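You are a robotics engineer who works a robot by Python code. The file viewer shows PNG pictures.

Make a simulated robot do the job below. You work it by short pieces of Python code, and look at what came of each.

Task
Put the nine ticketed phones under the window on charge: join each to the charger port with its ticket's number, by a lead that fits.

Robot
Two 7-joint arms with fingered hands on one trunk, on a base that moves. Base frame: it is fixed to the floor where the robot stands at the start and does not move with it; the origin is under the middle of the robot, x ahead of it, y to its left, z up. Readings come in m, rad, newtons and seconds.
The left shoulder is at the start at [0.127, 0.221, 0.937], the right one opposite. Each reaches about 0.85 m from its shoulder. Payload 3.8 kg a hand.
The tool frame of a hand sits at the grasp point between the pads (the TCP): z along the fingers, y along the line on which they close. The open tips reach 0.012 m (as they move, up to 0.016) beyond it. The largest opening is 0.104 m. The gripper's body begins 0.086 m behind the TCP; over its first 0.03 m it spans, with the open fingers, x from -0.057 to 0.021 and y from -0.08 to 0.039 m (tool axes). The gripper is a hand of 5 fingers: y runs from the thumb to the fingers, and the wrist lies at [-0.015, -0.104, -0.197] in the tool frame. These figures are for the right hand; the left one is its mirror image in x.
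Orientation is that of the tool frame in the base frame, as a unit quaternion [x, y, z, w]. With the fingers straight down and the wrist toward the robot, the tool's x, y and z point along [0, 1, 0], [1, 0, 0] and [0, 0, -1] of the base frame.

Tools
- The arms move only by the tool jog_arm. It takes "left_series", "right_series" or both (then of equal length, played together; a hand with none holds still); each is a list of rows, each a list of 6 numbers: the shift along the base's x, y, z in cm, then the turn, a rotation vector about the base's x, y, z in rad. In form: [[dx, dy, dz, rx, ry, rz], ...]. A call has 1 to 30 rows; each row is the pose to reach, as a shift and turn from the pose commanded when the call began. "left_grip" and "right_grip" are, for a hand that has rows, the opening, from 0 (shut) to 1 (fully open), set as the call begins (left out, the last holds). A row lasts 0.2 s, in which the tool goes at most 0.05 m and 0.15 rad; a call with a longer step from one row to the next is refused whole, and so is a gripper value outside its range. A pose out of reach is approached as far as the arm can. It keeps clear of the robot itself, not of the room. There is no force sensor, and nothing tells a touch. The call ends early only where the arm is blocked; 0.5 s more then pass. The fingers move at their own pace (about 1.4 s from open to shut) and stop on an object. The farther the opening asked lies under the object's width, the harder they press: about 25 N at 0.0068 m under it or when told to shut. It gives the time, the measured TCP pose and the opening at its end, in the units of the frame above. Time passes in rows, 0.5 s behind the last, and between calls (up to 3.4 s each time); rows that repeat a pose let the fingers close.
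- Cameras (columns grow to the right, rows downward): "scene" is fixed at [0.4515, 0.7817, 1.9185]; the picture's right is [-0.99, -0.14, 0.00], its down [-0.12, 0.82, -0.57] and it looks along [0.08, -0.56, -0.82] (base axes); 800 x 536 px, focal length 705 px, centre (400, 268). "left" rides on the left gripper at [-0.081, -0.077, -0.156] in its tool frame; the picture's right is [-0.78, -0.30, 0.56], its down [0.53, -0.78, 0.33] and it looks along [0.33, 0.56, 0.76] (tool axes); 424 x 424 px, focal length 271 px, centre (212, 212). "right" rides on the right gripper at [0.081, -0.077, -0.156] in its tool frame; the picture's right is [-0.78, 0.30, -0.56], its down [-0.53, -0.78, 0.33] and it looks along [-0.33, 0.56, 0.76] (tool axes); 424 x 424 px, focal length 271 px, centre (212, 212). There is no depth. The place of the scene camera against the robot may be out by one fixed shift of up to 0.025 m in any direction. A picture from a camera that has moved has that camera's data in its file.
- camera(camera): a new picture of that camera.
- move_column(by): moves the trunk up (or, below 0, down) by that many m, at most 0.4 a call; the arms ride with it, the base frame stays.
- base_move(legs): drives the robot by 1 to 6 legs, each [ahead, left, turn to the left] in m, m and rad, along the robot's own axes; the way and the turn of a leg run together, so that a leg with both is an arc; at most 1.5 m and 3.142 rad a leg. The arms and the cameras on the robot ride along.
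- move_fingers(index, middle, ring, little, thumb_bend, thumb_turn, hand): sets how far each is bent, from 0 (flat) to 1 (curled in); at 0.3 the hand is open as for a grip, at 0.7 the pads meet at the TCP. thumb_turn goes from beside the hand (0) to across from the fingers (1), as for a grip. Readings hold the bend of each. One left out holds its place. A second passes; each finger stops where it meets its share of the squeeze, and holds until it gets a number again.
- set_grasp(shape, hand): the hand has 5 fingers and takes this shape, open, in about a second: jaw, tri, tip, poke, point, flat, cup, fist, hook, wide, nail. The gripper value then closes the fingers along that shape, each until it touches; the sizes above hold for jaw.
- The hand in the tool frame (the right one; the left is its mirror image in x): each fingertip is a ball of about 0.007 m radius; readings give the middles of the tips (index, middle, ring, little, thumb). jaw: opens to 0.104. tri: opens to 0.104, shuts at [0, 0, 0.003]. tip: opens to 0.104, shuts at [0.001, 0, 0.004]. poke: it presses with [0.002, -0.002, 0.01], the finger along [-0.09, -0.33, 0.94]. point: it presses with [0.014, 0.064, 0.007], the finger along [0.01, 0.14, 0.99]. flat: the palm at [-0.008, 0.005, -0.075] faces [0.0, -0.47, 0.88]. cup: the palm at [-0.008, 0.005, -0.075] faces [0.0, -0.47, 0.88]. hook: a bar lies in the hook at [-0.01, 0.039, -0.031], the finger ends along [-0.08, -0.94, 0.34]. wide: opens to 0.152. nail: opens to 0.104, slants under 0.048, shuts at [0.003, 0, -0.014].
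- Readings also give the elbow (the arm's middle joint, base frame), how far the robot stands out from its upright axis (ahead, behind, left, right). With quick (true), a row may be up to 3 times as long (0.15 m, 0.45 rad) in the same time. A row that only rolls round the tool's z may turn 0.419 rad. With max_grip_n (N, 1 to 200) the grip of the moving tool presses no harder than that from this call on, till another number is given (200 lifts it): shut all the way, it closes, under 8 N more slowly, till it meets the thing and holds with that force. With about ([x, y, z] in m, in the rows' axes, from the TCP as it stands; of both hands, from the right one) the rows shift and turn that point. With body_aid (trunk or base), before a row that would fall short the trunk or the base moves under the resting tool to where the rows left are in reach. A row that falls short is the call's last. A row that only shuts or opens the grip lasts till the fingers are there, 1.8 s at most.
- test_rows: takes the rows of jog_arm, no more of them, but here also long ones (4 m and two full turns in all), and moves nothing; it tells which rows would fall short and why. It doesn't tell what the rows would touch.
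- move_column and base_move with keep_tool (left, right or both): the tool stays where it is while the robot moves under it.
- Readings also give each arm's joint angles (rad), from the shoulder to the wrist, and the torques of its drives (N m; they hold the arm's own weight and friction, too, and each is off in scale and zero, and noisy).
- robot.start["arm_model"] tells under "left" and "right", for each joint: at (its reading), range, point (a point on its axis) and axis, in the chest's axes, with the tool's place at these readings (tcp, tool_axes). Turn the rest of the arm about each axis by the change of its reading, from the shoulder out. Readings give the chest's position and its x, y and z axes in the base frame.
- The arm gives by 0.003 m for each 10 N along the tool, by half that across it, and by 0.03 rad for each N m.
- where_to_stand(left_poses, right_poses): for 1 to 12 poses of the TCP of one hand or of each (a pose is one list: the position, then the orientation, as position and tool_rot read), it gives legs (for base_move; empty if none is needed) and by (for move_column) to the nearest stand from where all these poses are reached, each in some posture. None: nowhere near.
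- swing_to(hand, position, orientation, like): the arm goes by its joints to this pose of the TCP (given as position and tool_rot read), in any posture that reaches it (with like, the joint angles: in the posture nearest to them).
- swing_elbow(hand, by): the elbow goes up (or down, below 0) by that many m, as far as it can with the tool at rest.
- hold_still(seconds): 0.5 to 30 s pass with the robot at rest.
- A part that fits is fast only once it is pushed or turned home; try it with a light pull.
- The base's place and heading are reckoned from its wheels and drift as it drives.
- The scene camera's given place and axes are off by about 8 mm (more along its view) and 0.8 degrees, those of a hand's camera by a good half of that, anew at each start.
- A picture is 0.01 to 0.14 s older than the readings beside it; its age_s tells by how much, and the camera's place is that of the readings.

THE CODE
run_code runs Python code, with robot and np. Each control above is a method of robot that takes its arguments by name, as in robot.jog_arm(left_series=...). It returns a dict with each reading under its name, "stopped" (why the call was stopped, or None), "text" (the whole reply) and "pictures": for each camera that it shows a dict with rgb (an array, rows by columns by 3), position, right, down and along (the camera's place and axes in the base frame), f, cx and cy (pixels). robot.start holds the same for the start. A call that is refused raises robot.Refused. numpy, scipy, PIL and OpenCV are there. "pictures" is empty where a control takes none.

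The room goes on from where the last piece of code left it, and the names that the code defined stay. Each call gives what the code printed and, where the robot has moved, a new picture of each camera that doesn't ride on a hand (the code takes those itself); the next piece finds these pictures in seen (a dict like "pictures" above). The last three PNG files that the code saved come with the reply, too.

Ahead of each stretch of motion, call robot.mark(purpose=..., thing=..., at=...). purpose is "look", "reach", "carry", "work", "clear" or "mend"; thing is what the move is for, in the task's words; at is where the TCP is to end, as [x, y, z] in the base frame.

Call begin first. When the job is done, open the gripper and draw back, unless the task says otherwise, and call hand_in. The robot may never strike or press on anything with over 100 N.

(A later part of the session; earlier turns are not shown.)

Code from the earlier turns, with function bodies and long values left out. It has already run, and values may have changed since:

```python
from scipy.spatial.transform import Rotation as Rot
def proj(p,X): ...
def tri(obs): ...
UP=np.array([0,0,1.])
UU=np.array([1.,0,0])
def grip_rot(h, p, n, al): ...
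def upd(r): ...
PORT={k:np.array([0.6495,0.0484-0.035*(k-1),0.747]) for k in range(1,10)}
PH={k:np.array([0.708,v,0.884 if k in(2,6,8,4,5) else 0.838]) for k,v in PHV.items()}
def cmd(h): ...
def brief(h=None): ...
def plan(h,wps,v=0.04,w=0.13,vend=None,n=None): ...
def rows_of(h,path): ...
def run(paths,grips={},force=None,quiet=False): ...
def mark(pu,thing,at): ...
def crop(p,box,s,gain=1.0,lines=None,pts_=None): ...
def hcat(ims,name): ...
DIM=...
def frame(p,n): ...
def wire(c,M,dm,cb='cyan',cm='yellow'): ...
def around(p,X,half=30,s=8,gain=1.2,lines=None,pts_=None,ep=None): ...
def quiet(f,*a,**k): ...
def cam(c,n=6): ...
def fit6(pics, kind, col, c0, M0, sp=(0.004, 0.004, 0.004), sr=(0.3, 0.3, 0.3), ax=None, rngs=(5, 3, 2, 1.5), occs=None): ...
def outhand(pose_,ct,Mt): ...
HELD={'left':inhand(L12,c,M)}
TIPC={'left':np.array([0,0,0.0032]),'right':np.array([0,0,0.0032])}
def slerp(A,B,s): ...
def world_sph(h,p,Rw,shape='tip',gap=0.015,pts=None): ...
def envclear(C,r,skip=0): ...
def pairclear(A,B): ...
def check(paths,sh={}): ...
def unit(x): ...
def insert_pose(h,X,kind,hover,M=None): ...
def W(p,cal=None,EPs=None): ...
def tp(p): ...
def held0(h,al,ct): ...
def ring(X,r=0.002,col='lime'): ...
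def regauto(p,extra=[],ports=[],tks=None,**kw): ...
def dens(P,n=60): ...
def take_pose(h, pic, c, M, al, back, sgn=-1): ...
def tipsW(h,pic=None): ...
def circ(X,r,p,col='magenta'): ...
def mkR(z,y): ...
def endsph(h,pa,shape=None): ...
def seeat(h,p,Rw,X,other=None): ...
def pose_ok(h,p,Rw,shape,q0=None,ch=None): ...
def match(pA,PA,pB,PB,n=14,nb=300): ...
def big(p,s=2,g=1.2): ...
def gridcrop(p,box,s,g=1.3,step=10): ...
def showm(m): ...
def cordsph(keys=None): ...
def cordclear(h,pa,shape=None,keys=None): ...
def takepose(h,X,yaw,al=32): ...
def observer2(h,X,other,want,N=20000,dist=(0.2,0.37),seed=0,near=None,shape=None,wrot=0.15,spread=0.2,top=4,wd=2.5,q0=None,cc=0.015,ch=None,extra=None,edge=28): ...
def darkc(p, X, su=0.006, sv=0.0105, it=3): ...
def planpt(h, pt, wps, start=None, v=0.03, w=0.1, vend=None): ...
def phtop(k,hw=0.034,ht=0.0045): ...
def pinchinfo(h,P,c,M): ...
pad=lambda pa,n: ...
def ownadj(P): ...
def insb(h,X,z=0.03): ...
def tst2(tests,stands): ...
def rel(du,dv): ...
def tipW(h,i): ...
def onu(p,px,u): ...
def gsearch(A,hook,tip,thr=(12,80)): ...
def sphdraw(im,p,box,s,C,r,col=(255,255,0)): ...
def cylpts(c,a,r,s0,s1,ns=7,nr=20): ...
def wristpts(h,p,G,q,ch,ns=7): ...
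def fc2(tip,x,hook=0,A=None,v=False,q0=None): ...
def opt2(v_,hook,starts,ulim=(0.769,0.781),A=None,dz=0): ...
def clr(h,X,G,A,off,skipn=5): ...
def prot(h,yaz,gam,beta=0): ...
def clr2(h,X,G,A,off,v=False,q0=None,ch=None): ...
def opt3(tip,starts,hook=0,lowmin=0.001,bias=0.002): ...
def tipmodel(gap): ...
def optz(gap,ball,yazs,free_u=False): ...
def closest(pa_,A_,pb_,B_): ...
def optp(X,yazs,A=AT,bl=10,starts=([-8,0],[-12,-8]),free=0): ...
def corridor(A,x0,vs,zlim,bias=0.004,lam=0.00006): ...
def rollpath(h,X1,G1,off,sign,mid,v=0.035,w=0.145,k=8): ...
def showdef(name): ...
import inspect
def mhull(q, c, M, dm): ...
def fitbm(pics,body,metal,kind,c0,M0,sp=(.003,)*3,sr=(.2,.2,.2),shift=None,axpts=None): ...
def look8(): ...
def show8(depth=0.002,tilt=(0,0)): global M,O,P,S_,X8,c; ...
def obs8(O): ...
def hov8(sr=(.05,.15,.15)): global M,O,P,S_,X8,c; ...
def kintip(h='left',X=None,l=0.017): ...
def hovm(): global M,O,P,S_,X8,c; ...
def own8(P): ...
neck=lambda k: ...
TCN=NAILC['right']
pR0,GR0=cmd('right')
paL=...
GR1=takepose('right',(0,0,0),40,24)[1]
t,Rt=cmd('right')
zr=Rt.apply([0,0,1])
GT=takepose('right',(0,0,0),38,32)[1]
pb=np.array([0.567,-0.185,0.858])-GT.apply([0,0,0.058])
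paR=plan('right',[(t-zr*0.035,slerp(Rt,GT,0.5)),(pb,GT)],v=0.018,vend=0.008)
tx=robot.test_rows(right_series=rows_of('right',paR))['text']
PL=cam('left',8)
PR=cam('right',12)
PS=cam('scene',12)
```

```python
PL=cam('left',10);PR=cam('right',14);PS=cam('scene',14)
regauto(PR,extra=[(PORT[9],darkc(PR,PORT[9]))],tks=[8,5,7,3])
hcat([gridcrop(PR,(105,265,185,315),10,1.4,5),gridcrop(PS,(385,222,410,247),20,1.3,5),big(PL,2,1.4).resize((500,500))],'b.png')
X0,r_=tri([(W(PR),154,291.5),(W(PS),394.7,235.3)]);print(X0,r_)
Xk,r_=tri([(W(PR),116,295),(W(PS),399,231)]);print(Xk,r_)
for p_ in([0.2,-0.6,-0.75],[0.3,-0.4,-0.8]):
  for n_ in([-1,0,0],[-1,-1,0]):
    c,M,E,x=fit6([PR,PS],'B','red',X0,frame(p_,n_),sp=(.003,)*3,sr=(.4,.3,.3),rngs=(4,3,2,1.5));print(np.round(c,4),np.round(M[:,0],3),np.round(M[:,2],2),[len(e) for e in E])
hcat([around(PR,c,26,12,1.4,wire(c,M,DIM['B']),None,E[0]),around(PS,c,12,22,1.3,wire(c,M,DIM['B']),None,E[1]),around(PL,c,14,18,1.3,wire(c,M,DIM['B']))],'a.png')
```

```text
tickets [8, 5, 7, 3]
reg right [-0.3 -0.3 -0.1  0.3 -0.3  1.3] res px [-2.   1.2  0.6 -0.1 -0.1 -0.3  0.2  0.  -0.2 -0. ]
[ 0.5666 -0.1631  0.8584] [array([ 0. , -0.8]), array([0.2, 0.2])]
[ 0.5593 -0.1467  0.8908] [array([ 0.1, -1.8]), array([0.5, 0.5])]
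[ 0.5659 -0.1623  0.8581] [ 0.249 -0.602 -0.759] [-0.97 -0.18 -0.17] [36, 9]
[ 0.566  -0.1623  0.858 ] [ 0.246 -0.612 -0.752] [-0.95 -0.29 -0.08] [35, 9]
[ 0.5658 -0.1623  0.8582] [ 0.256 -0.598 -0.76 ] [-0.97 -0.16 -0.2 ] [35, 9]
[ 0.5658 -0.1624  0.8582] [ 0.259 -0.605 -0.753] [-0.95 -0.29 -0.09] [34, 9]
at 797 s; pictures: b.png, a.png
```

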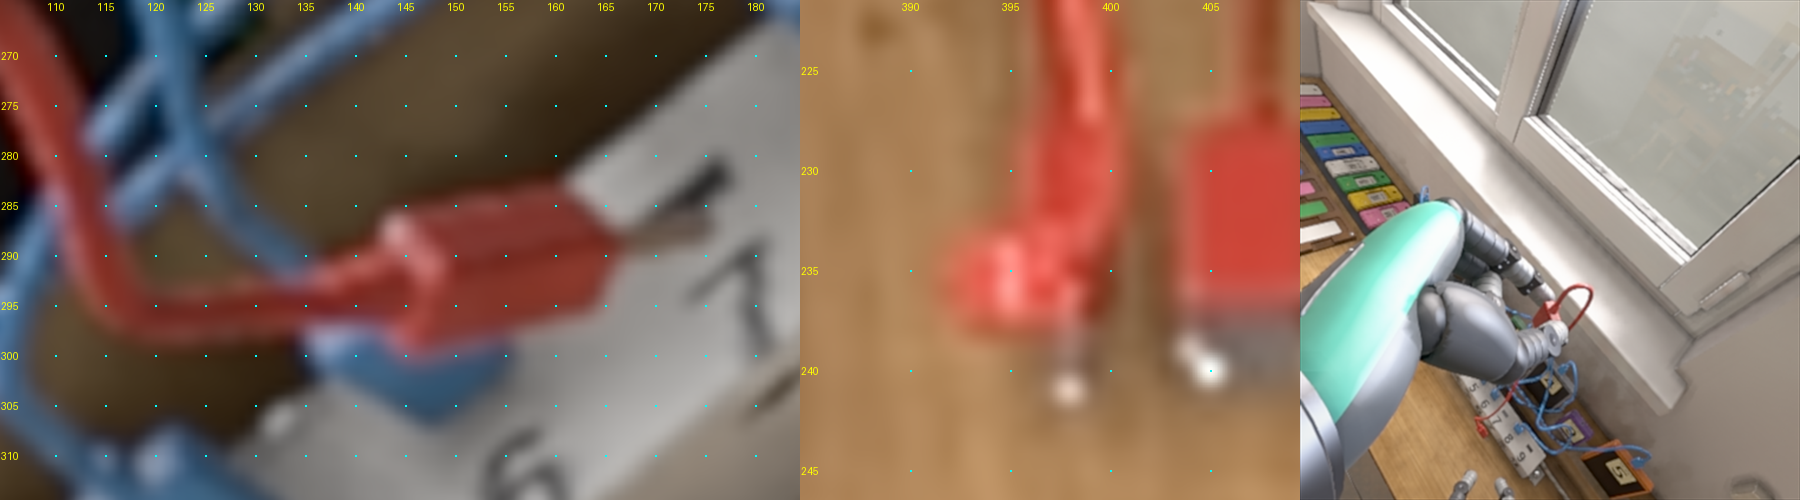

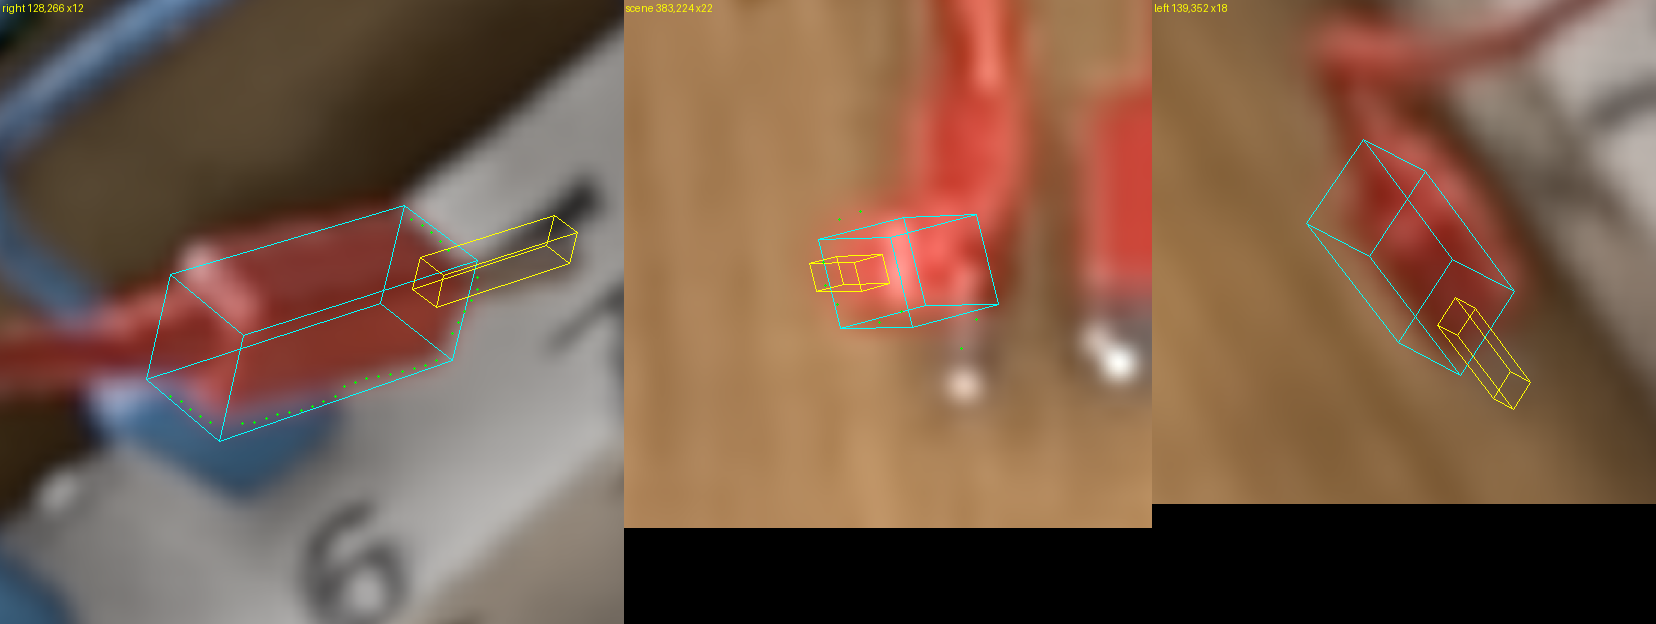

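```python
regauto(PR,tks=[8,5,7,3])
bR=[(145.5,285),(152,283.8),(160,282.6),(163.5,285.5),(166.3,289.5),(165,293.5),(162,296),(155,298),(147,300),(143,287.5)];mR=[(170,286.7),(170,289.7),(175.3,287.2),(174,288.8)]
bS=[(392,235),(393.3,233.4),(394,237.7),(397,237.8)]
c,M=fitbm([PR,PS],[bR,bS],[mR,[]],'B',X0,frame([0.22,-0.55,-0.8],[-0.95,-0.3,0]),sp=(.003,)*3,sr=(.25,.2,.2),shift=[0.01,0.5],axpts=[[(136,294),(128,295.5)],[]]);print(c,M[:,0],M[:,2])
hcat([around(PR,c,26,12,1.4,wire(c,M,DIM['B'])),around(PS,c,12,22,1.3,wire(c,M,DIM['B'])),around(PL,c,14,18,1.3,wire(c,M,DIM['B']))],'a.png')
for ro in(-30,-15,0,15,30):
    n_=Rot.from_rotvec(M[:,0]*np.radians(ro)).apply(M[:,2]);G=grip_rot('right',M[:,0],n_,32);p=c-0.005*M[:,0]-G.apply(TIPC['right']);o=[]
    for b in(0.04,0):
        q,e,m,sp=pose_ok('right',p-G.apply([0,0,b]),G,('tip',0.022));o.append('e%.3f m%.2f'%(e,m))
    print(ro,'z',np.round(G.apply([0,0,1]),2),*o,np.round(q,2),'turn %.0f'%np.degrees((G*cmd('right')[1].inv()).magnitude()))
```

```text
tickets [8, 5, 7, 3]
reg right [-0.1 -0.4 -0.1  0.3 -0.4  0.7] res px [ 0.4 -0.  -0.1 -0.2  0.1  0.1 -0.4 -0. ]
rms 0.85 shifts [ 0.  -0.   0.1  0.2]
[ 0.5656 -0.1634  0.8595] [ 0.2205 -0.5216 -0.8242] [-0.973  -0.1766 -0.1486]
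-30 z [ 0.8   0.21 -0.56] e0.000 m0.29 e0.000 m0.29 [ 2.5   0.15 -2.06  1.88 -2.57  1.65 -0.38] turn 34
-15 z [ 0.9   0.05 -0.44] e0.000 m0.12 e0.000 m0.17 [ 2.51 -0.08 -2.15  1.72 -2.43  1.83 -0.16] turn 38
0 z [ 0.94 -0.13 -0.31] e0.002 m0.00 e0.000 m0.01 [ 2.45 -0.26 -2.2   1.48 -2.31  1.99 -0.03] turn 46
15 z [ 0.93 -0.31 -0.2 ] e0.058 m0.00 e0.032 m0.00 [ 2.39 -0.4  -2.33  1.17 -2.13  2.01  0.08] turn 56
30 z [ 0.86 -0.5  -0.1 ] e0.135 m0.00 e0.100 m0.00 [ 2.15 -0.4  -2.32  0.76 -2.28  2.01  0.03] turn 69
at 797 s; pictures: a.png
```

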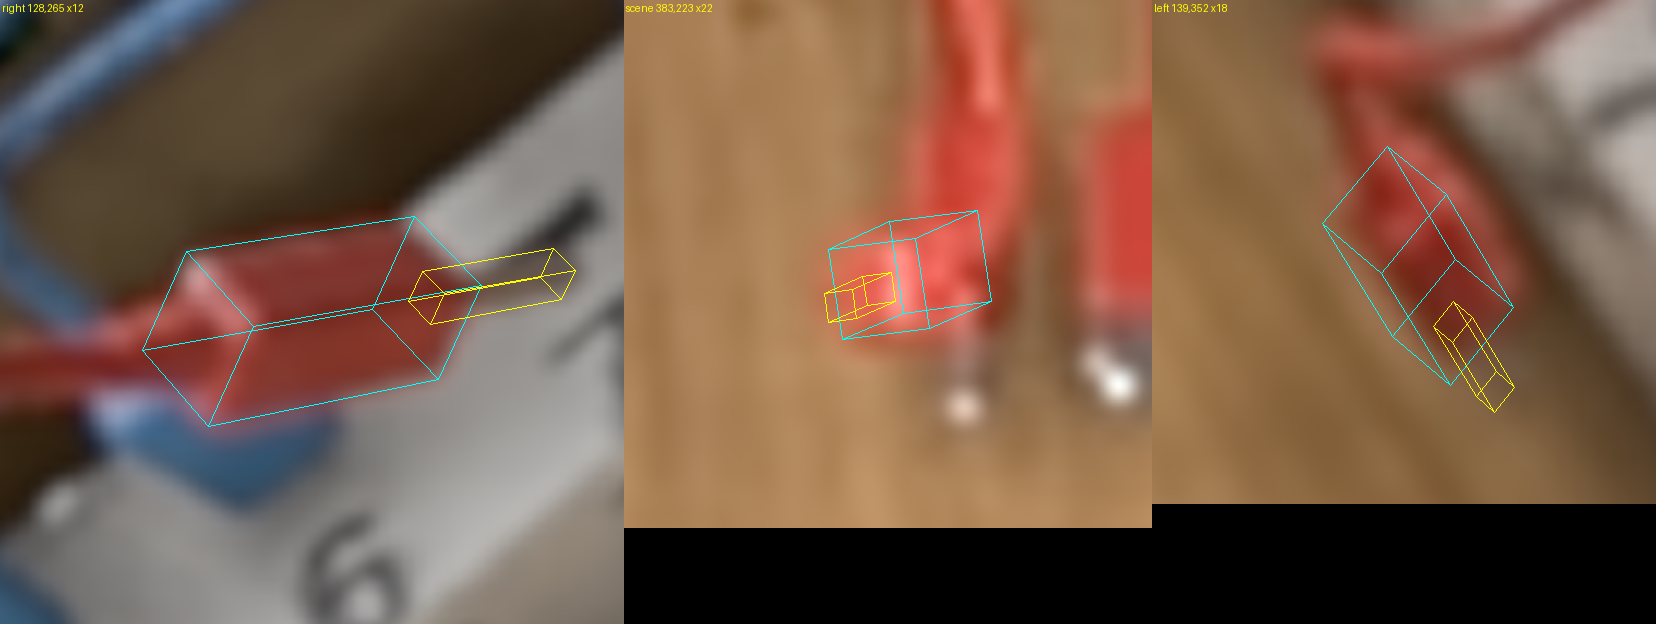

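```python
Mg=frame(M[:,0],Rot.from_rotvec(M[:,0]*np.radians(-14)).apply(M[:,2]))
pt,Gt=take_pose('right',PR,c,Mg,31,0.0045,sgn=1);zr=Gt.apply([0,0,1])
paR=plan('right',[(pt-zr*0.04,Gt),(pt-zr*0.018,Gt),(pt,Gt)],v=0.014,w=0.12,vend=0.006);check({'right':paR},{'right':('tip',0.024),'left':('tip',0.013)})
cordB=dens(np.array([c+M[:,0]*0.023,c,[0.559,-0.147,0.89],[0.575,-0.16,1.0],[0.59,-0.17,1.08]]),40);print([round(float(pairclear(world_sph('right',p,G,'tip',0.024),(cordB,np.full(40,0.003)))),3) for p,G in paR])
tx=robot.test_rows(right_series=rows_of('right',paR))['text'];print(tx[:60])
if tx.startswith('every'):
    run({'right':paR})
    P=cam('right',12);S_=cam('scene',12);quiet(regauto,P,ports=[],tks=[8,9,4,5,7,3])
    c,M,E,x=fit6([P,S_],'B','red',c,M,sp=(.002,)*3,sr=(.1,.1,.1),rngs=(4,3,2,1.5));pinchinfo('right',P,c,M);i_,t_=tipsW('right',P)
    hcat([around(P,c,30,10,1.4,wire(c,M,DIM['B']),None,E[0]),around(P,c,30,10,1.4),around(S_,c,20,15,1.3,wire(c,M,DIM['B'])+circ(i_,.007,S_)+circ(t_,.007,S_),None,E[1])],'a.png')
```

```text
right n 10 err 0.0000 margin 0.07 |j6| 1.58 body ((0.1213, 11, 'table'), 9) fingers ((0.1135, 3, 'charger'), 9) q [ 2.53 -0.09 -2.17  1.72 -2.42  1.84 -0.12]
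between (0.1443, 0)
[0.05, 0.044, 0.039, 0.034, 0.031, 0.029, 0.02, 0.011, 0.007, 0.006]
every row is in reach
right fingertips at the last pose, as 
right at [ 0.56   -0.161   0.8655] off mm [-0.8  2.5 -0.8] mrad [-1.  6.  2.] gap 0.0248 idx [0.0004 0.0193 0.0039] thb [-0.0001 -0.0196  0.0035] q [ 2.42 -0.03 -2.08  1.71 -2.55  1.9  -0.21] tq [12.4   1.66  5.58 -1.82 -0.8   0.72  0.01]
c [ 0.5635 -0.1644  0.8576] axis [ 0.1989 -0.5326 -0.8227] in hand [-0.0065 -0.0015  0.0046] alpha 29.8 pinch (along,width,thick) [-6.2  0.9 -2.7] y [ 0.003  0.985 -0.175]
at 800 s; pictures: scene, a.png
```

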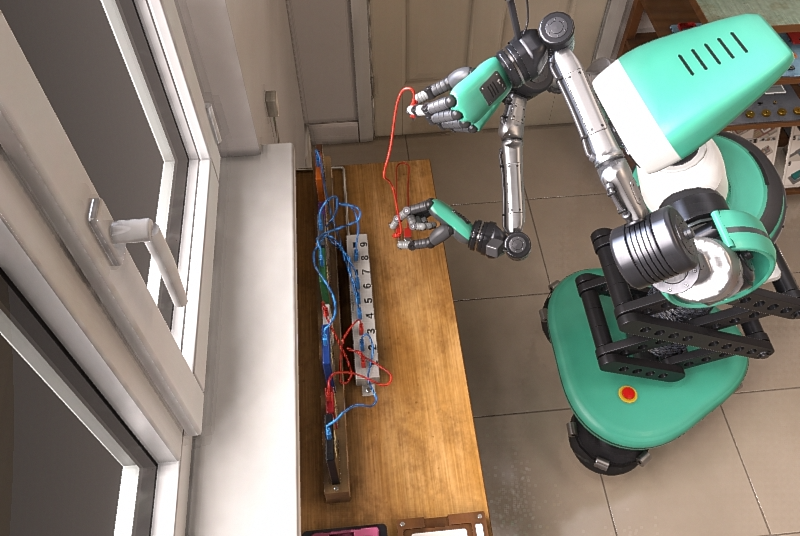

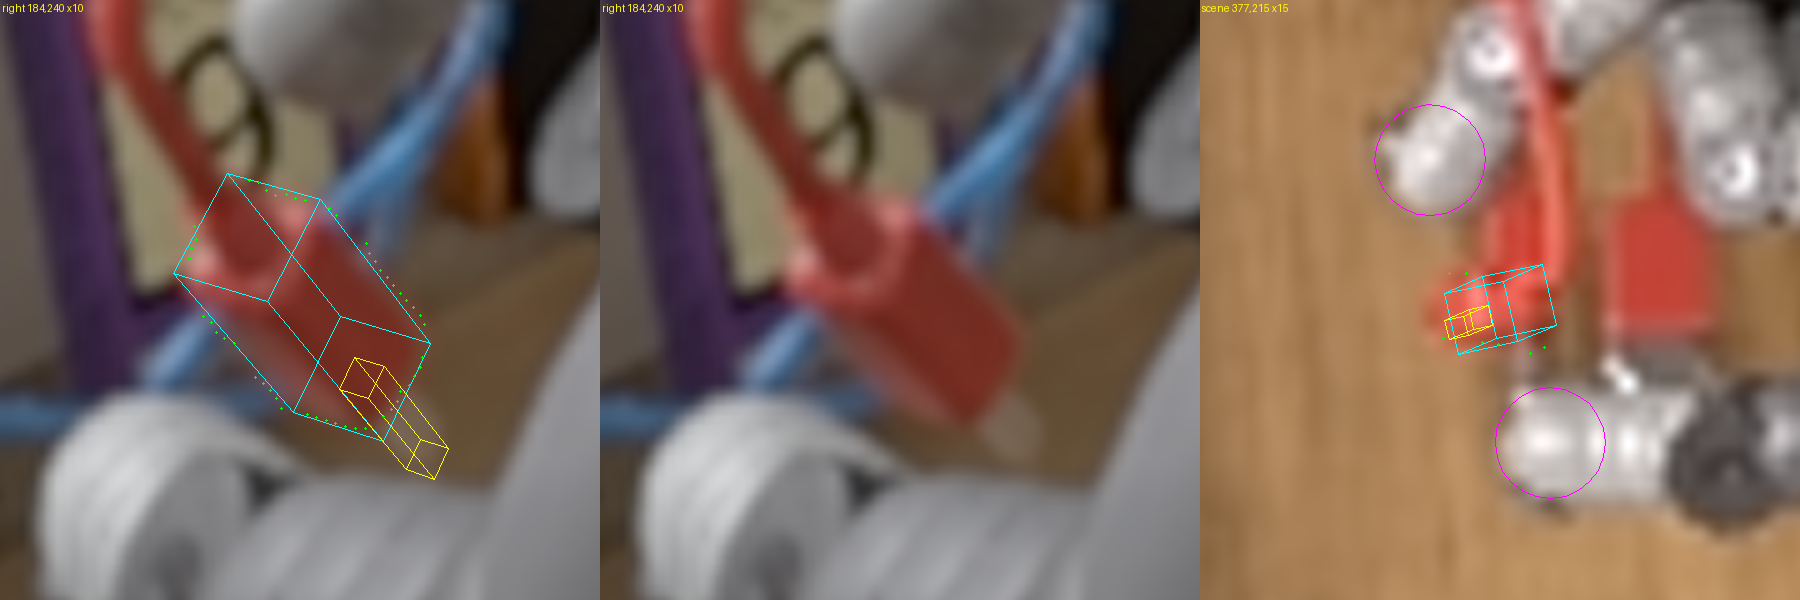

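```python
t,Rt=cmd('right')
run({'right':[(t+M[:,2]*0.0006+M[:,0]*0.0005,Rt)]*3},{'right':0},force=9)
P=cam('right',12);S_=cam('scene',12);quiet(regauto,P,ports=[],tks=[8,9,4,5,7,3])
c,M,E,x=fit6([P],'B','red',*outhand(tp(P),*held0('right',30,(0.0046,-0.0005,0.0062))),sp=(.002,.0007,.001),sr=(.15,.15,.1),rngs=(4,3,2,1.5));pinchinfo('right',P,c,M);i_,t_=tipsW('right',P)
hcat([around(P,c,30,10,1.4,wire(c,M,DIM['B']),None,E[0]),around(P,c,30,10,1.4),around(S_,c,20,15,1.3,wire(c,M,DIM['B'])+circ(i_,.007,S_)+circ(t_,.007,S_))],'a.png');brief('left');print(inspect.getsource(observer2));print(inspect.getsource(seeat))
```

```text
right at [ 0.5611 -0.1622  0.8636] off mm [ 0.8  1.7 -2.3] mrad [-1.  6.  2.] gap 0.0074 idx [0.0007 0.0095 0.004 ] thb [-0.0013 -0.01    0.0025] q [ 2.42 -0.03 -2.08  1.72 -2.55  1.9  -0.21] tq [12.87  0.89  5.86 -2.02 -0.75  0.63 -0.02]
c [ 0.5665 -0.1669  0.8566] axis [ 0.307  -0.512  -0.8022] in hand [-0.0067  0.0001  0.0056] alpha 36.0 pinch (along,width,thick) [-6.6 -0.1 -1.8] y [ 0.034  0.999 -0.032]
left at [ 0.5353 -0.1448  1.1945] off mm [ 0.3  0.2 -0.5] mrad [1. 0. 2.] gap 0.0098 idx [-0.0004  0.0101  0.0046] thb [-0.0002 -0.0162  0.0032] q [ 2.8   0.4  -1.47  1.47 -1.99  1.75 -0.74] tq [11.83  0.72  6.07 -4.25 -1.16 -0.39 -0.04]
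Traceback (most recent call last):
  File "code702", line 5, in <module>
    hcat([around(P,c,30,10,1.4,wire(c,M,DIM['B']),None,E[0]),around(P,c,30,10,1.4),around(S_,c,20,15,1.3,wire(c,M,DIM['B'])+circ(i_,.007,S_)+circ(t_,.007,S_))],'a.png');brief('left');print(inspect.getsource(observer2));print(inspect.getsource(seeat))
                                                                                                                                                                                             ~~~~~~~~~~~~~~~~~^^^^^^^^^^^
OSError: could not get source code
at 802 s; pictures: scene, a.png
```

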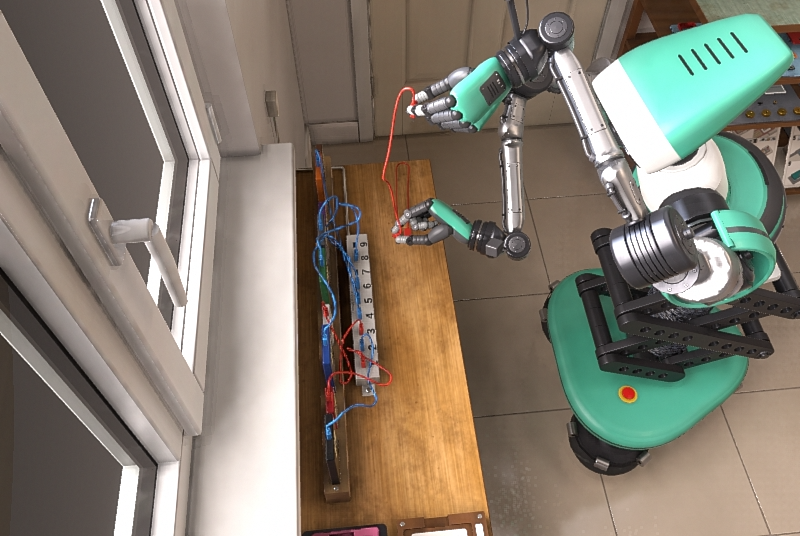

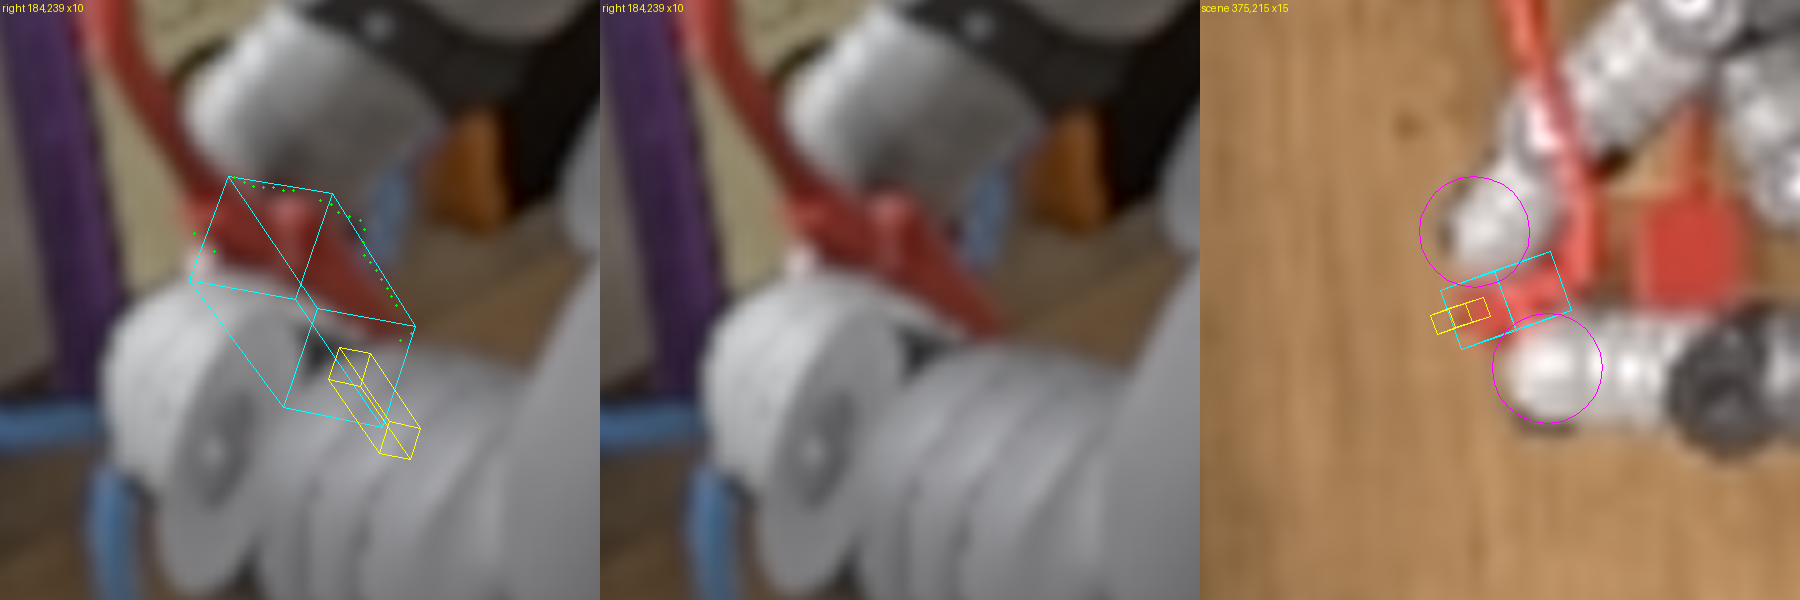

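```python
HELD['right']=held0('right',31,(0.0058,-0.0004,0.0060))
X=PH[7]
for yaw in(0,10,20):
    Md=Rot.from_euler('z',yaw,degrees=True).as_matrix()@frame(-UP,-UU)
    pI,RI=insert_pose('right',X,'B',-0.015,Md);q,e,m,sp=pose_ok('right',pI,RI,('tip',0.018))
    print(yaw,np.round(pI,3),'e%.3f m%.2f'%(e,m),np.round(q,2),envclear(*sp),'cords %.3f'%pairclear(sp,cordsph()))
Md7=Rot.from_euler('z',5,degrees=True).as_matrix()@frame(-UP,-UU)
ph,Gh=insert_pose('right',X,'B',0.007,Md7);t,Rt=cmd('right')
paR=plan('right',[((0.575,-0.27,0.90),slerp(Rt,Gh,0.6)),((0.63,-0.39,0.905),Gh),(ph+np.array([-0.02,-0.002,0.012]),Gh),(ph,Gh)],v=0.025,vend=0.006)
check({'right':paR},{'right':('tip',0.008),'left':('tip',0.013)});cordclear('right',paR,('tip',0.008))
oth=endsph('right',paR)
ob=observer2('left',X+UP*0.004,oth,unit([-0.5,0.8,0.28]),shape=('tip',0.013),N=30000,dist=(0.26,0.37),spread=0.08,cc=0.025,wrot=0.15,near=(X+np.array([-0.12,0.16,0.0]),mkR([0.6,-0.75,-0.26],[0.6,0.62,-0.45])),top=8,lim=700,j6=0.25,wd=0.5,edge=40)
```

```text
0 [ 0.704 -0.42   0.857] e0.000 m0.44 [ 2.31  0.5  -1.97  1.43 -2.43  1.48 -0.17] (0.007, 0, 'ph7') cords 0.050
10 [ 0.704 -0.42   0.857] e0.000 m0.35 [ 2.27  0.64 -1.9   1.55 -2.52  1.35 -0.27] (0.007, 0, 'ph7') cords 0.060
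20 [ 0.704 -0.421  0.857] e0.000 m0.29 [ 2.22  0.76 -1.83  1.61 -2.57  1.18 -0.4 ] (0.007, 0, 'ph7') cords 0.070
right n 16 err 0.0000 margin 0.12 |j6| 1.43 body ((0.0307, 7, 'ph7'), 15) fingers ((0.023, 4, 'ph5'), 15) q [ 2.32  0.57 -1.91  1.49 -2.45  1.43 -0.26]
between (0.1311, 4)
cords right (0.052, 15, 21, [0.706, -0.338, 0.905])
cost 0.24 D 0.37 tcp [ 0.587 -0.243  0.823] z [ 0.44 -0.87 -0.22] y [ 0.73  0.49 -0.48] turn 12 cam [ 0.504 -0.14   0.963] px [360. 275.] q [ 1.89  0.67 -1.54  1.9  -2.6   0.88 -0.15] cordlos 0.056
cost 0.24 D 0.37 tcp [ 0.584 -0.252  0.828] z [ 0.38 -0.91 -0.14] y [ 0.72  0.39 -0.58] turn 18 cam [ 0.517 -0.129  0.96 ] px [343. 260.] q [ 1.84  0.68 -1.47  1.88 -2.49  0.78 -0.19] cordlos 0.051
cost 0.25 D 0.36 tcp [ 0.584 -0.266  0.831] z [ 0.57 -0.81 -0.12] y [ 0.48  0.45 -0.75] turn 22 cam [ 0.512 -0.144  0.961] px [333. 297.] q [ 1.98  0.56 -1.56  1.86 -2.44  0.98  0.23] cordlos 0.055
cost 0.26 D 0.34 tcp [ 0.588 -0.264  0.811] z [ 0.56 -0.79 -0.23] y [ 0.44  0.52 -0.73] turn 20 cam [ 0.523 -0.155  0.956] px [369. 317.] q [ 2.    0.52 -1.6   1.81 -2.36  1.02  0.15] cordlos 0.054
cost 0.26 D 0.35 tcp [ 0.591 -0.247  0.811] z [ 0.61 -0.76 -0.22] y [ 0.45  0.56 -0.69] turn 17 cam [ 0.513 -0.145  0.954] px [366. 336.] q [ 2.01  0.55 -1.63  1.85 -2.44  1.06  0.21] cordlos 0.055
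cost 0.26 D 0.37 tcp [ 0.567 -0.245  0.822] z [ 0.41 -0.88 -0.26] y [ 0.68  0.48 -0.55] turn 13 cam [ 0.499 -0.141  0.97 ] px [374. 259.] q [ 1.93  0.68 -1.53  1.95 -2.45  0.92 -0.18] cordlos 0.057
cost 0.26 D 0.33 tcp [ 0.579 -0.287  0.809] z [ 0.44 -0.87 -0.22] y [ 0.56  0.46 -0.68] turn 18 cam [ 0.524 -0.173  0.953] px [375. 264.] q [ 1.95  0.52 -1.57  1.8  -2.37  0.93 -0.02] cordlos 0.057
cost 0.26 D 0.35 tcp [ 0.591 -0.259  0.816] z [ 0.36 -0.93 -0.11] y [ 0.66  0.33 -0.67] turn 22 cam [ 0.539 -0.126  0.944] px [350. 263.] q [ 1.81  0.65 -1.46  1.8  -2.38  0.71 -0.22] cordlos 0.042
[10595     0  8178  7215  1905] 2107
at 802 s; pictures: none, as the robot has not moved
```

```python
ob=observer2('left',X+UP*0.004,oth,unit([-0.5,0.8,0.3]),shape=('tip',0.013),N=40000,dist=(0.27,0.34),spread=0.07,cc=0.025,wrot=0.3,near=(X+np.array([-0.11,0.13,-0.01]),mkR([0.35,-0.88,-0.3],[0.9,0.4,-0.12])),top=6,lim=700,j6=0.25,wd=0.5,edge=30)
```

```text
cost 0.29 D 0.33 tcp [ 0.591 -0.292  0.801] z [ 0.25 -0.95 -0.16] y [ 0.9   0.29 -0.33] turn 15 cam [ 0.511 -0.17   0.927] px [335. 208.] q [ 1.6   0.56 -1.32  1.75 -2.74  0.62 -0.49] cordlos 0.061
cost 0.30 D 0.33 tcp [ 0.58  -0.271  0.794] z [ 0.21 -0.94 -0.28] y [ 0.87  0.31 -0.39] turn 17 cam [ 0.519 -0.162  0.941] px [373. 198.] q [ 1.79  0.64 -1.48  1.79 -2.45  0.66 -0.59] cordlos 0.057
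cost 0.30 D 0.34 tcp [ 0.573 -0.282  0.818] z [ 0.2  -0.94 -0.28] y [ 0.85  0.31 -0.42] turn 18 cam [ 0.515 -0.172  0.965] px [349. 195.] q [ 1.86  0.62 -1.49  1.81 -2.38  0.71 -0.56] cordlos 0.059
cost 0.32 D 0.34 tcp [ 0.579 -0.264  0.807] z [ 0.13 -0.94 -0.32] y [ 0.86  0.27 -0.44] turn 21 cam [ 0.533 -0.155  0.96 ] px [371. 191.] q [ 1.87  0.66 -1.5   1.76 -2.17  0.65 -0.8 ] cordlos 0.051
cost 0.32 D 0.32 tcp [ 0.594 -0.294  0.808] z [ 0.29 -0.95 -0.11] y [ 0.81  0.31 -0.5 ] turn 25 cam [ 0.527 -0.164  0.933] px [338. 226.] q [ 1.71  0.56 -1.41  1.74 -2.62  0.65 -0.31] cordlos 0.055
cost 0.32 D 0.34 tcp [ 0.565 -0.29   0.835] z [ 0.09 -0.94 -0.34] y [ 0.91  0.22 -0.36] turn 18 cam [ 0.514 -0.182  0.986] px [320. 169.] q [ 1.91  0.62 -1.48  1.78 -2.19  0.66 -0.83] cordlos 0.061
[13719     0 11892 10175  1901] 2313
at 802 s; pictures: none, as the robot has not moved
```

```python
po,Ro=np.array([0.585,-0.275,0.815]),mkR([0.35,-0.92,-0.17],[0.8,0.39,-0.45])
seeat('left',po,Ro,X+UP*0.003,oth)
p0,R0=cmd('left')
paL=plan('left',[((0.535,-0.165,1.15),R0),((0.53,-0.18,1.03),slerp(R0,Ro,0.3)),((0.535,-0.195,0.89),slerp(R0,Ro,0.75)),(po,Ro)],v=0.02,vend=0.008)
paR=plan('right',[((0.565,-0.27,0.885),slerp(Rt,Gh,0.6)),((0.615,-0.40,0.90),Gh),(ph+np.array([-0.02,-0.002,0.012]),Gh),(ph,Gh)],v=0.022,vend=0.005)
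check({'left':paL,'right':paR},{'right':('tip',0.008),'left':('tip',0.013)});cordclear('right',paR,('tip',0.008));cordclear('left',paL,('tip',0.013))
n=max(len(paL),len(paR));print(robot.test_rows(left_series=rows_of('left',pad(paL,n)),right_series=rows_of('right',pad(paR,n)))['text'][:60],len(paL),len(paR),[float(round(np.linalg.norm(a[0]-b[0]),2)) for a,b in zip(pad(paL,n),pad(paR,n))])
```

```text
cam [ 0.5076 -0.1589  0.9478] D 0.34 px [344. 237.] own los 0.060 other los 0.0229
left n 24 err 0.0000 margin 0.20 |j6| 0.77 body ((0.0475, 7, 'charger'), 23) fingers ((0.0523, 1, 'charger'), 23) q [ 1.76  0.61 -1.44  1.84 -2.66  0.77 -0.26]
right n 24 err 0.0000 margin 0.12 |j6| 1.44 body ((0.0307, 7, 'ph7'), 18) fingers ((0.023, 4, 'ph5'), 18) q [ 2.31  0.58 -1.89  1.49 -2.46  1.44 -0.26]
between (0.0353, 7)
cords right (0.052, 18, 21, [0.706, -0.338, 0.905])
cords left (0.0275, 23, 2, [0.637, -0.231, 0.823])
every row is in reach
left fingertips at the last pose, as n 24 19 [0.32, 0.3, 0.28, 0.26, 0.25, 0.23, 0.22, 0.22, 0.22, 0.22, 0.23, 0.24, 0.25, 0.26, 0.27, 0.27, 0.27, 0.27, 0.25, 0.24, 0.23, 0.21, 0.2, 0.2]
at 802 s; pictures: scene
```

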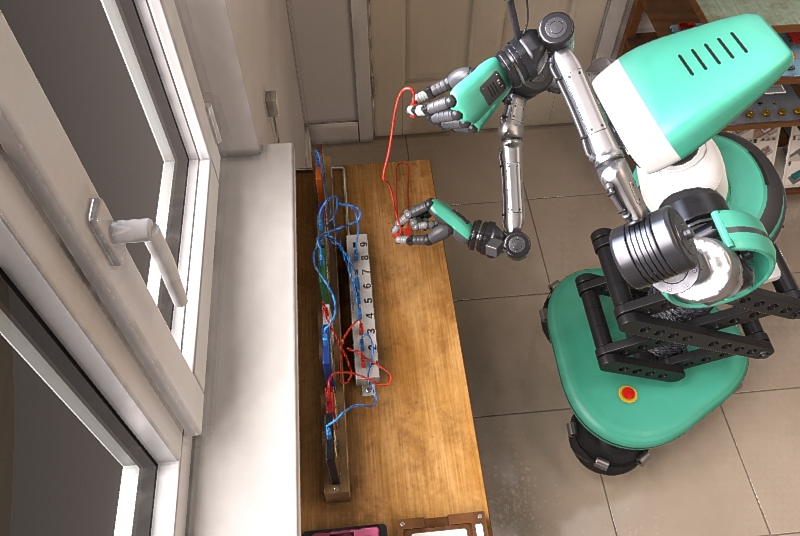

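```python
paR=plan('right',[((0.565,-0.27,0.88),slerp(Rt,Gh,0.6)),((0.605,-0.39,0.895),Gh),(ph+np.array([-0.04,-0.004,0.016]),Gh)],v=0.026,vend=0.008)
paL=plan('left',[((0.535,-0.155,1.15),R0),((0.53,-0.17,1.03),slerp(R0,Ro,0.3)),((0.54,-0.195,0.88),slerp(R0,Ro,0.8))],v=0.017,vend=0.012)
check({'left':paL,'right':paR},{'right':('tip',0.008),'left':('tip',0.013)})
n=max(len(paL),len(paR));D_=[float(round(np.linalg.norm(a[0]-b[0]),2)) for a,b in zip(pad(paL,n),pad(paR,n))];tx=robot.test_rows(left_series=rows_of('left',pad(paL,n)),right_series=rows_of('right',pad(paR,n)))['text'];print(tx[:40],D_)
if tx.startswith('every') and max(D_)<0.335:
    mark('carry','round plug of the lead for phone 7 to phone 7',ph);run({'left':paL,'right':paR})
    PL=cam('left',8);PR=cam('right',8);hcat([big(PL,2,1.4),big(PR,2,1.4)],'a.png')
```

```text
left n 20 err 0.0000 margin 0.20 |j6| 1.01 body ((0.1179, 8, 'table'), 19) fingers ((0.1334, 1, 'charger'), 19) q [ 2.    0.87 -1.48  2.15 -2.48  1.01 -0.26]
right n 20 err 0.0000 margin 0.12 |j6| 1.52 body ((0.0714, 6, 'ph7'), 13) fingers ((0.0434, 3, 'ph5'), 13) q [ 2.35  0.68 -1.87  1.68 -2.46  1.54 -0.25]
between (0.0705, 5)
every row is in reach
left fingertips at [0.32, 0.3, 0.29, 0.28, 0.27, 0.26, 0.26, 0.26, 0.27, 0.28, 0.29, 0.29, 0.29, 0.29, 0.28, 0.28, 0.27, 0.27, 0.26, 0.26]
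left at [ 0.5402 -0.1967  0.8812] off mm [ 0.2 -1.7  1.2] mrad [ 1. -1.  2.] gap 0.0098 idx [-0.0004  0.0101  0.0046] thb [-0.0007 -0.0149  0.0028] q [ 2.14  0.86 -1.62  2.15 -2.47  0.96 -0.19] tq [12.64 -0.65  9.38 -0.9  -1.09 -0.21 -0.01]
right at [ 0.6652 -0.421   0.895 ] off mm [1.1 3.1 0.1] mrad [-3.  2.  5.] gap 0.0059 idx [0.0007 0.0095 0.004 ] thb [-0.0013 -0.01    0.0025] q [ 2.47  0.64 -2.02  1.67 -2.37  1.47 -0.2 ] tq [14.07 -2.74  7.36 -1.79 -0.87  0.23 -0.01]
at 806 s; pictures: scene, a.png
```

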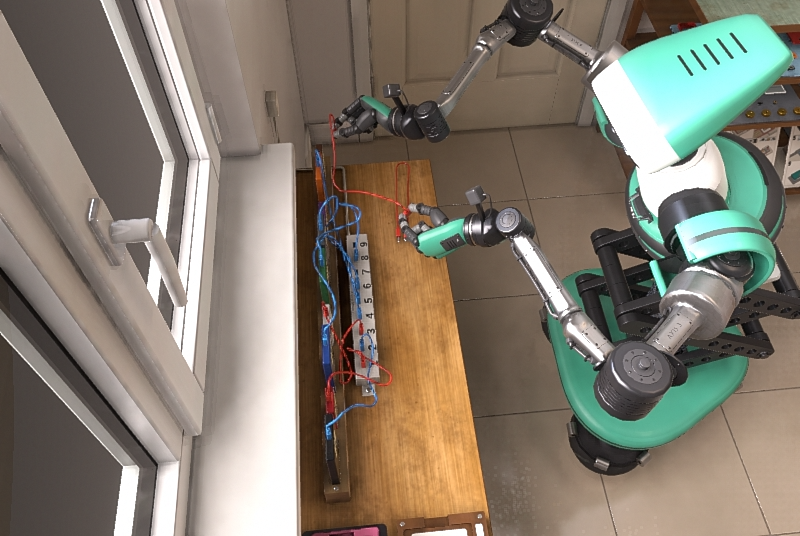

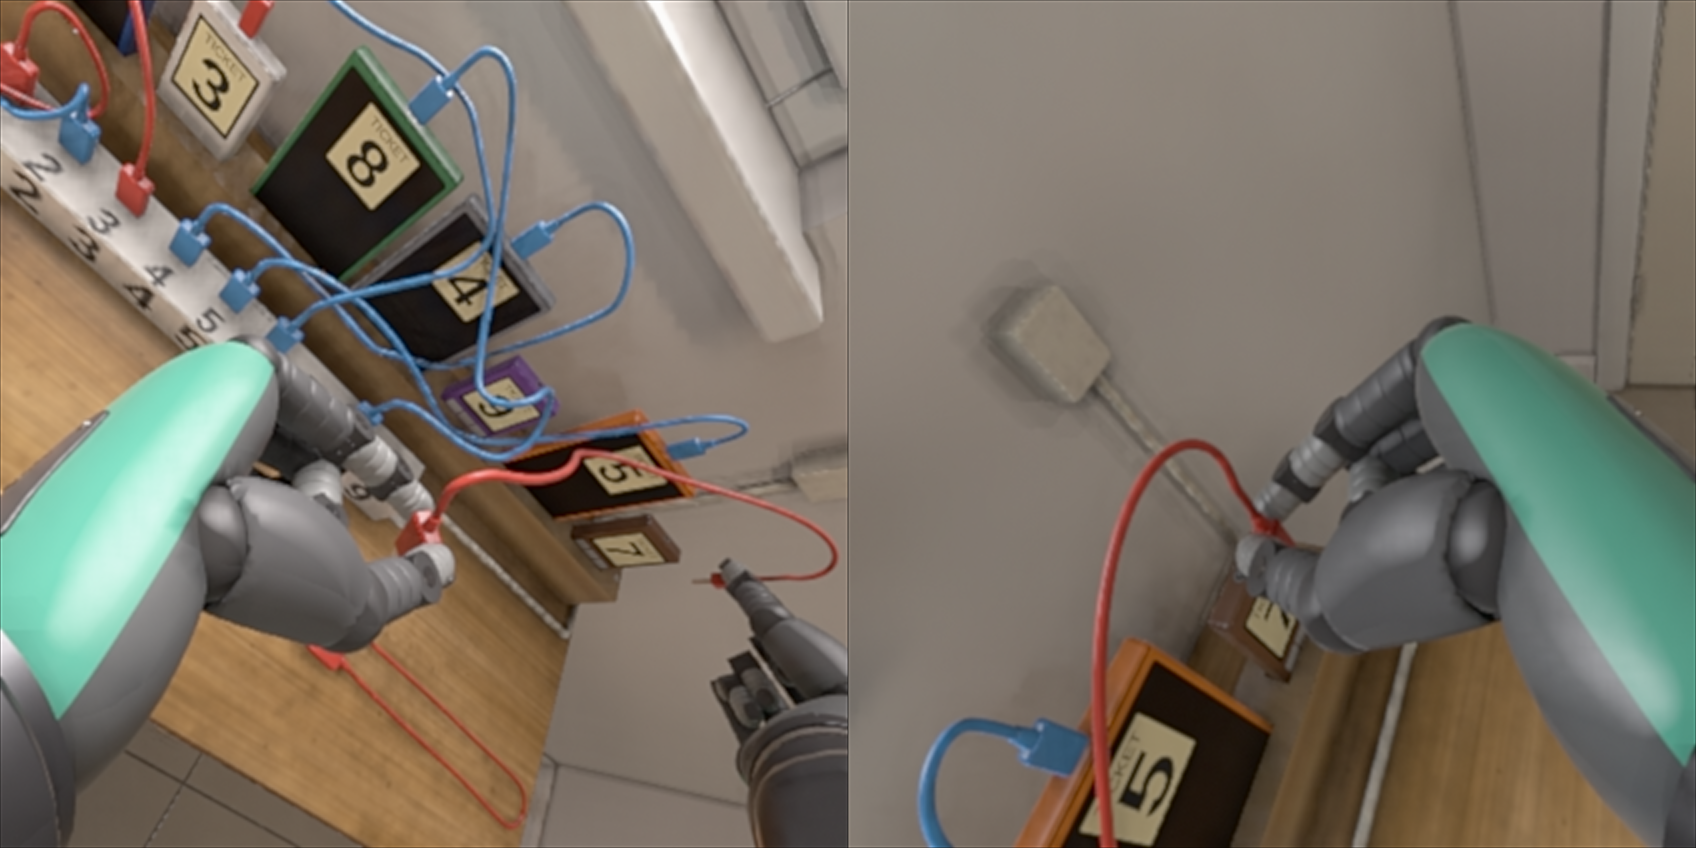

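```python
PL=cam('left',30);PR=cam('right',16);PS=cam('scene',16)
regauto(PL,tks=[8,7,3]);print(W(PL)['position'],proj(W(PL),PH[7]))
c0,M0=outhand(tp(PR),*HELD['right']);ex=wire(c0,M0,DIM['B'])+ring(PH[7])
hcat([gridcrop(PL,(315,250,375,305),14,1.6,5),crop(PL,(315,250,375,305),14,1.6,ex)],'a.png')
hcat([gridcrop(PS,(305,105,415,215),7,1.4,10),crop(PR,(170,235,240,345),7,1.6,ex+phtop(7,0.023,0.007))],'b.png')
L7=[(385,289),(405,288),(416,281),(414,270),(398,258),(370,248),(340,239),(315,231),(292,227),(283,235),(268,239),(245,237),(228,241),(218,255)]
S7=[(335,123),(333,117),(331,114),(330.5,122),(333,150),(334,175),(335,187),(345,190),(360,191),(380,196),(395,201),(404,206)]
showm([r[:3] for r in match(PL,L7,PS,S7,n=12)])
```

```text
tickets [8, 7, 3]
reg left [-1.   0.4 -1.  -0.3 -1.   0. ] res px [-0.1  0.5  0.1  0.1 -0.1 -0.5]
[ 0.447  -0.1061  1.0349] [332.8771 268.6453]
[([0.675, -0.433, 0.906], 36, np.float64(-0.5))]
[([0.67, -0.423, 0.935], 15, np.float64(0.1)), ([0.672, -0.427, 0.934], 22, np.float64(-0.3))]
[([0.664, -0.382, 0.952], 0, np.float64(0.3)), ([0.673, -0.393, 0.949], 32, np.float64(-0.1))]
[([0.673, -0.369, 0.938], 56, np.float64(-0.1))]
[([0.673, -0.351, 0.922], 79, np.float64(-0.7))]
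[([0.673, -0.335, 0.905], 103, np.float64(-0.1))]
[([0.675, -0.318, 0.887], 127, np.float64(-0.5))]
[([0.676, -0.302, 0.865], 151, np.float64(-0.5))]
[([0.613, -0.252, 0.888], 222, np.float64(-0.0))]
[([0.568, -0.209, 0.909], 272, np.float64(-0.3))]
[([0.547, -0.187, 0.915], 299, np.float64(-0.3))]
[([0.545, -0.198, 0.896], 299, np.float64(-8.1))]
at 806 s; pictures: a.png, b.png
```

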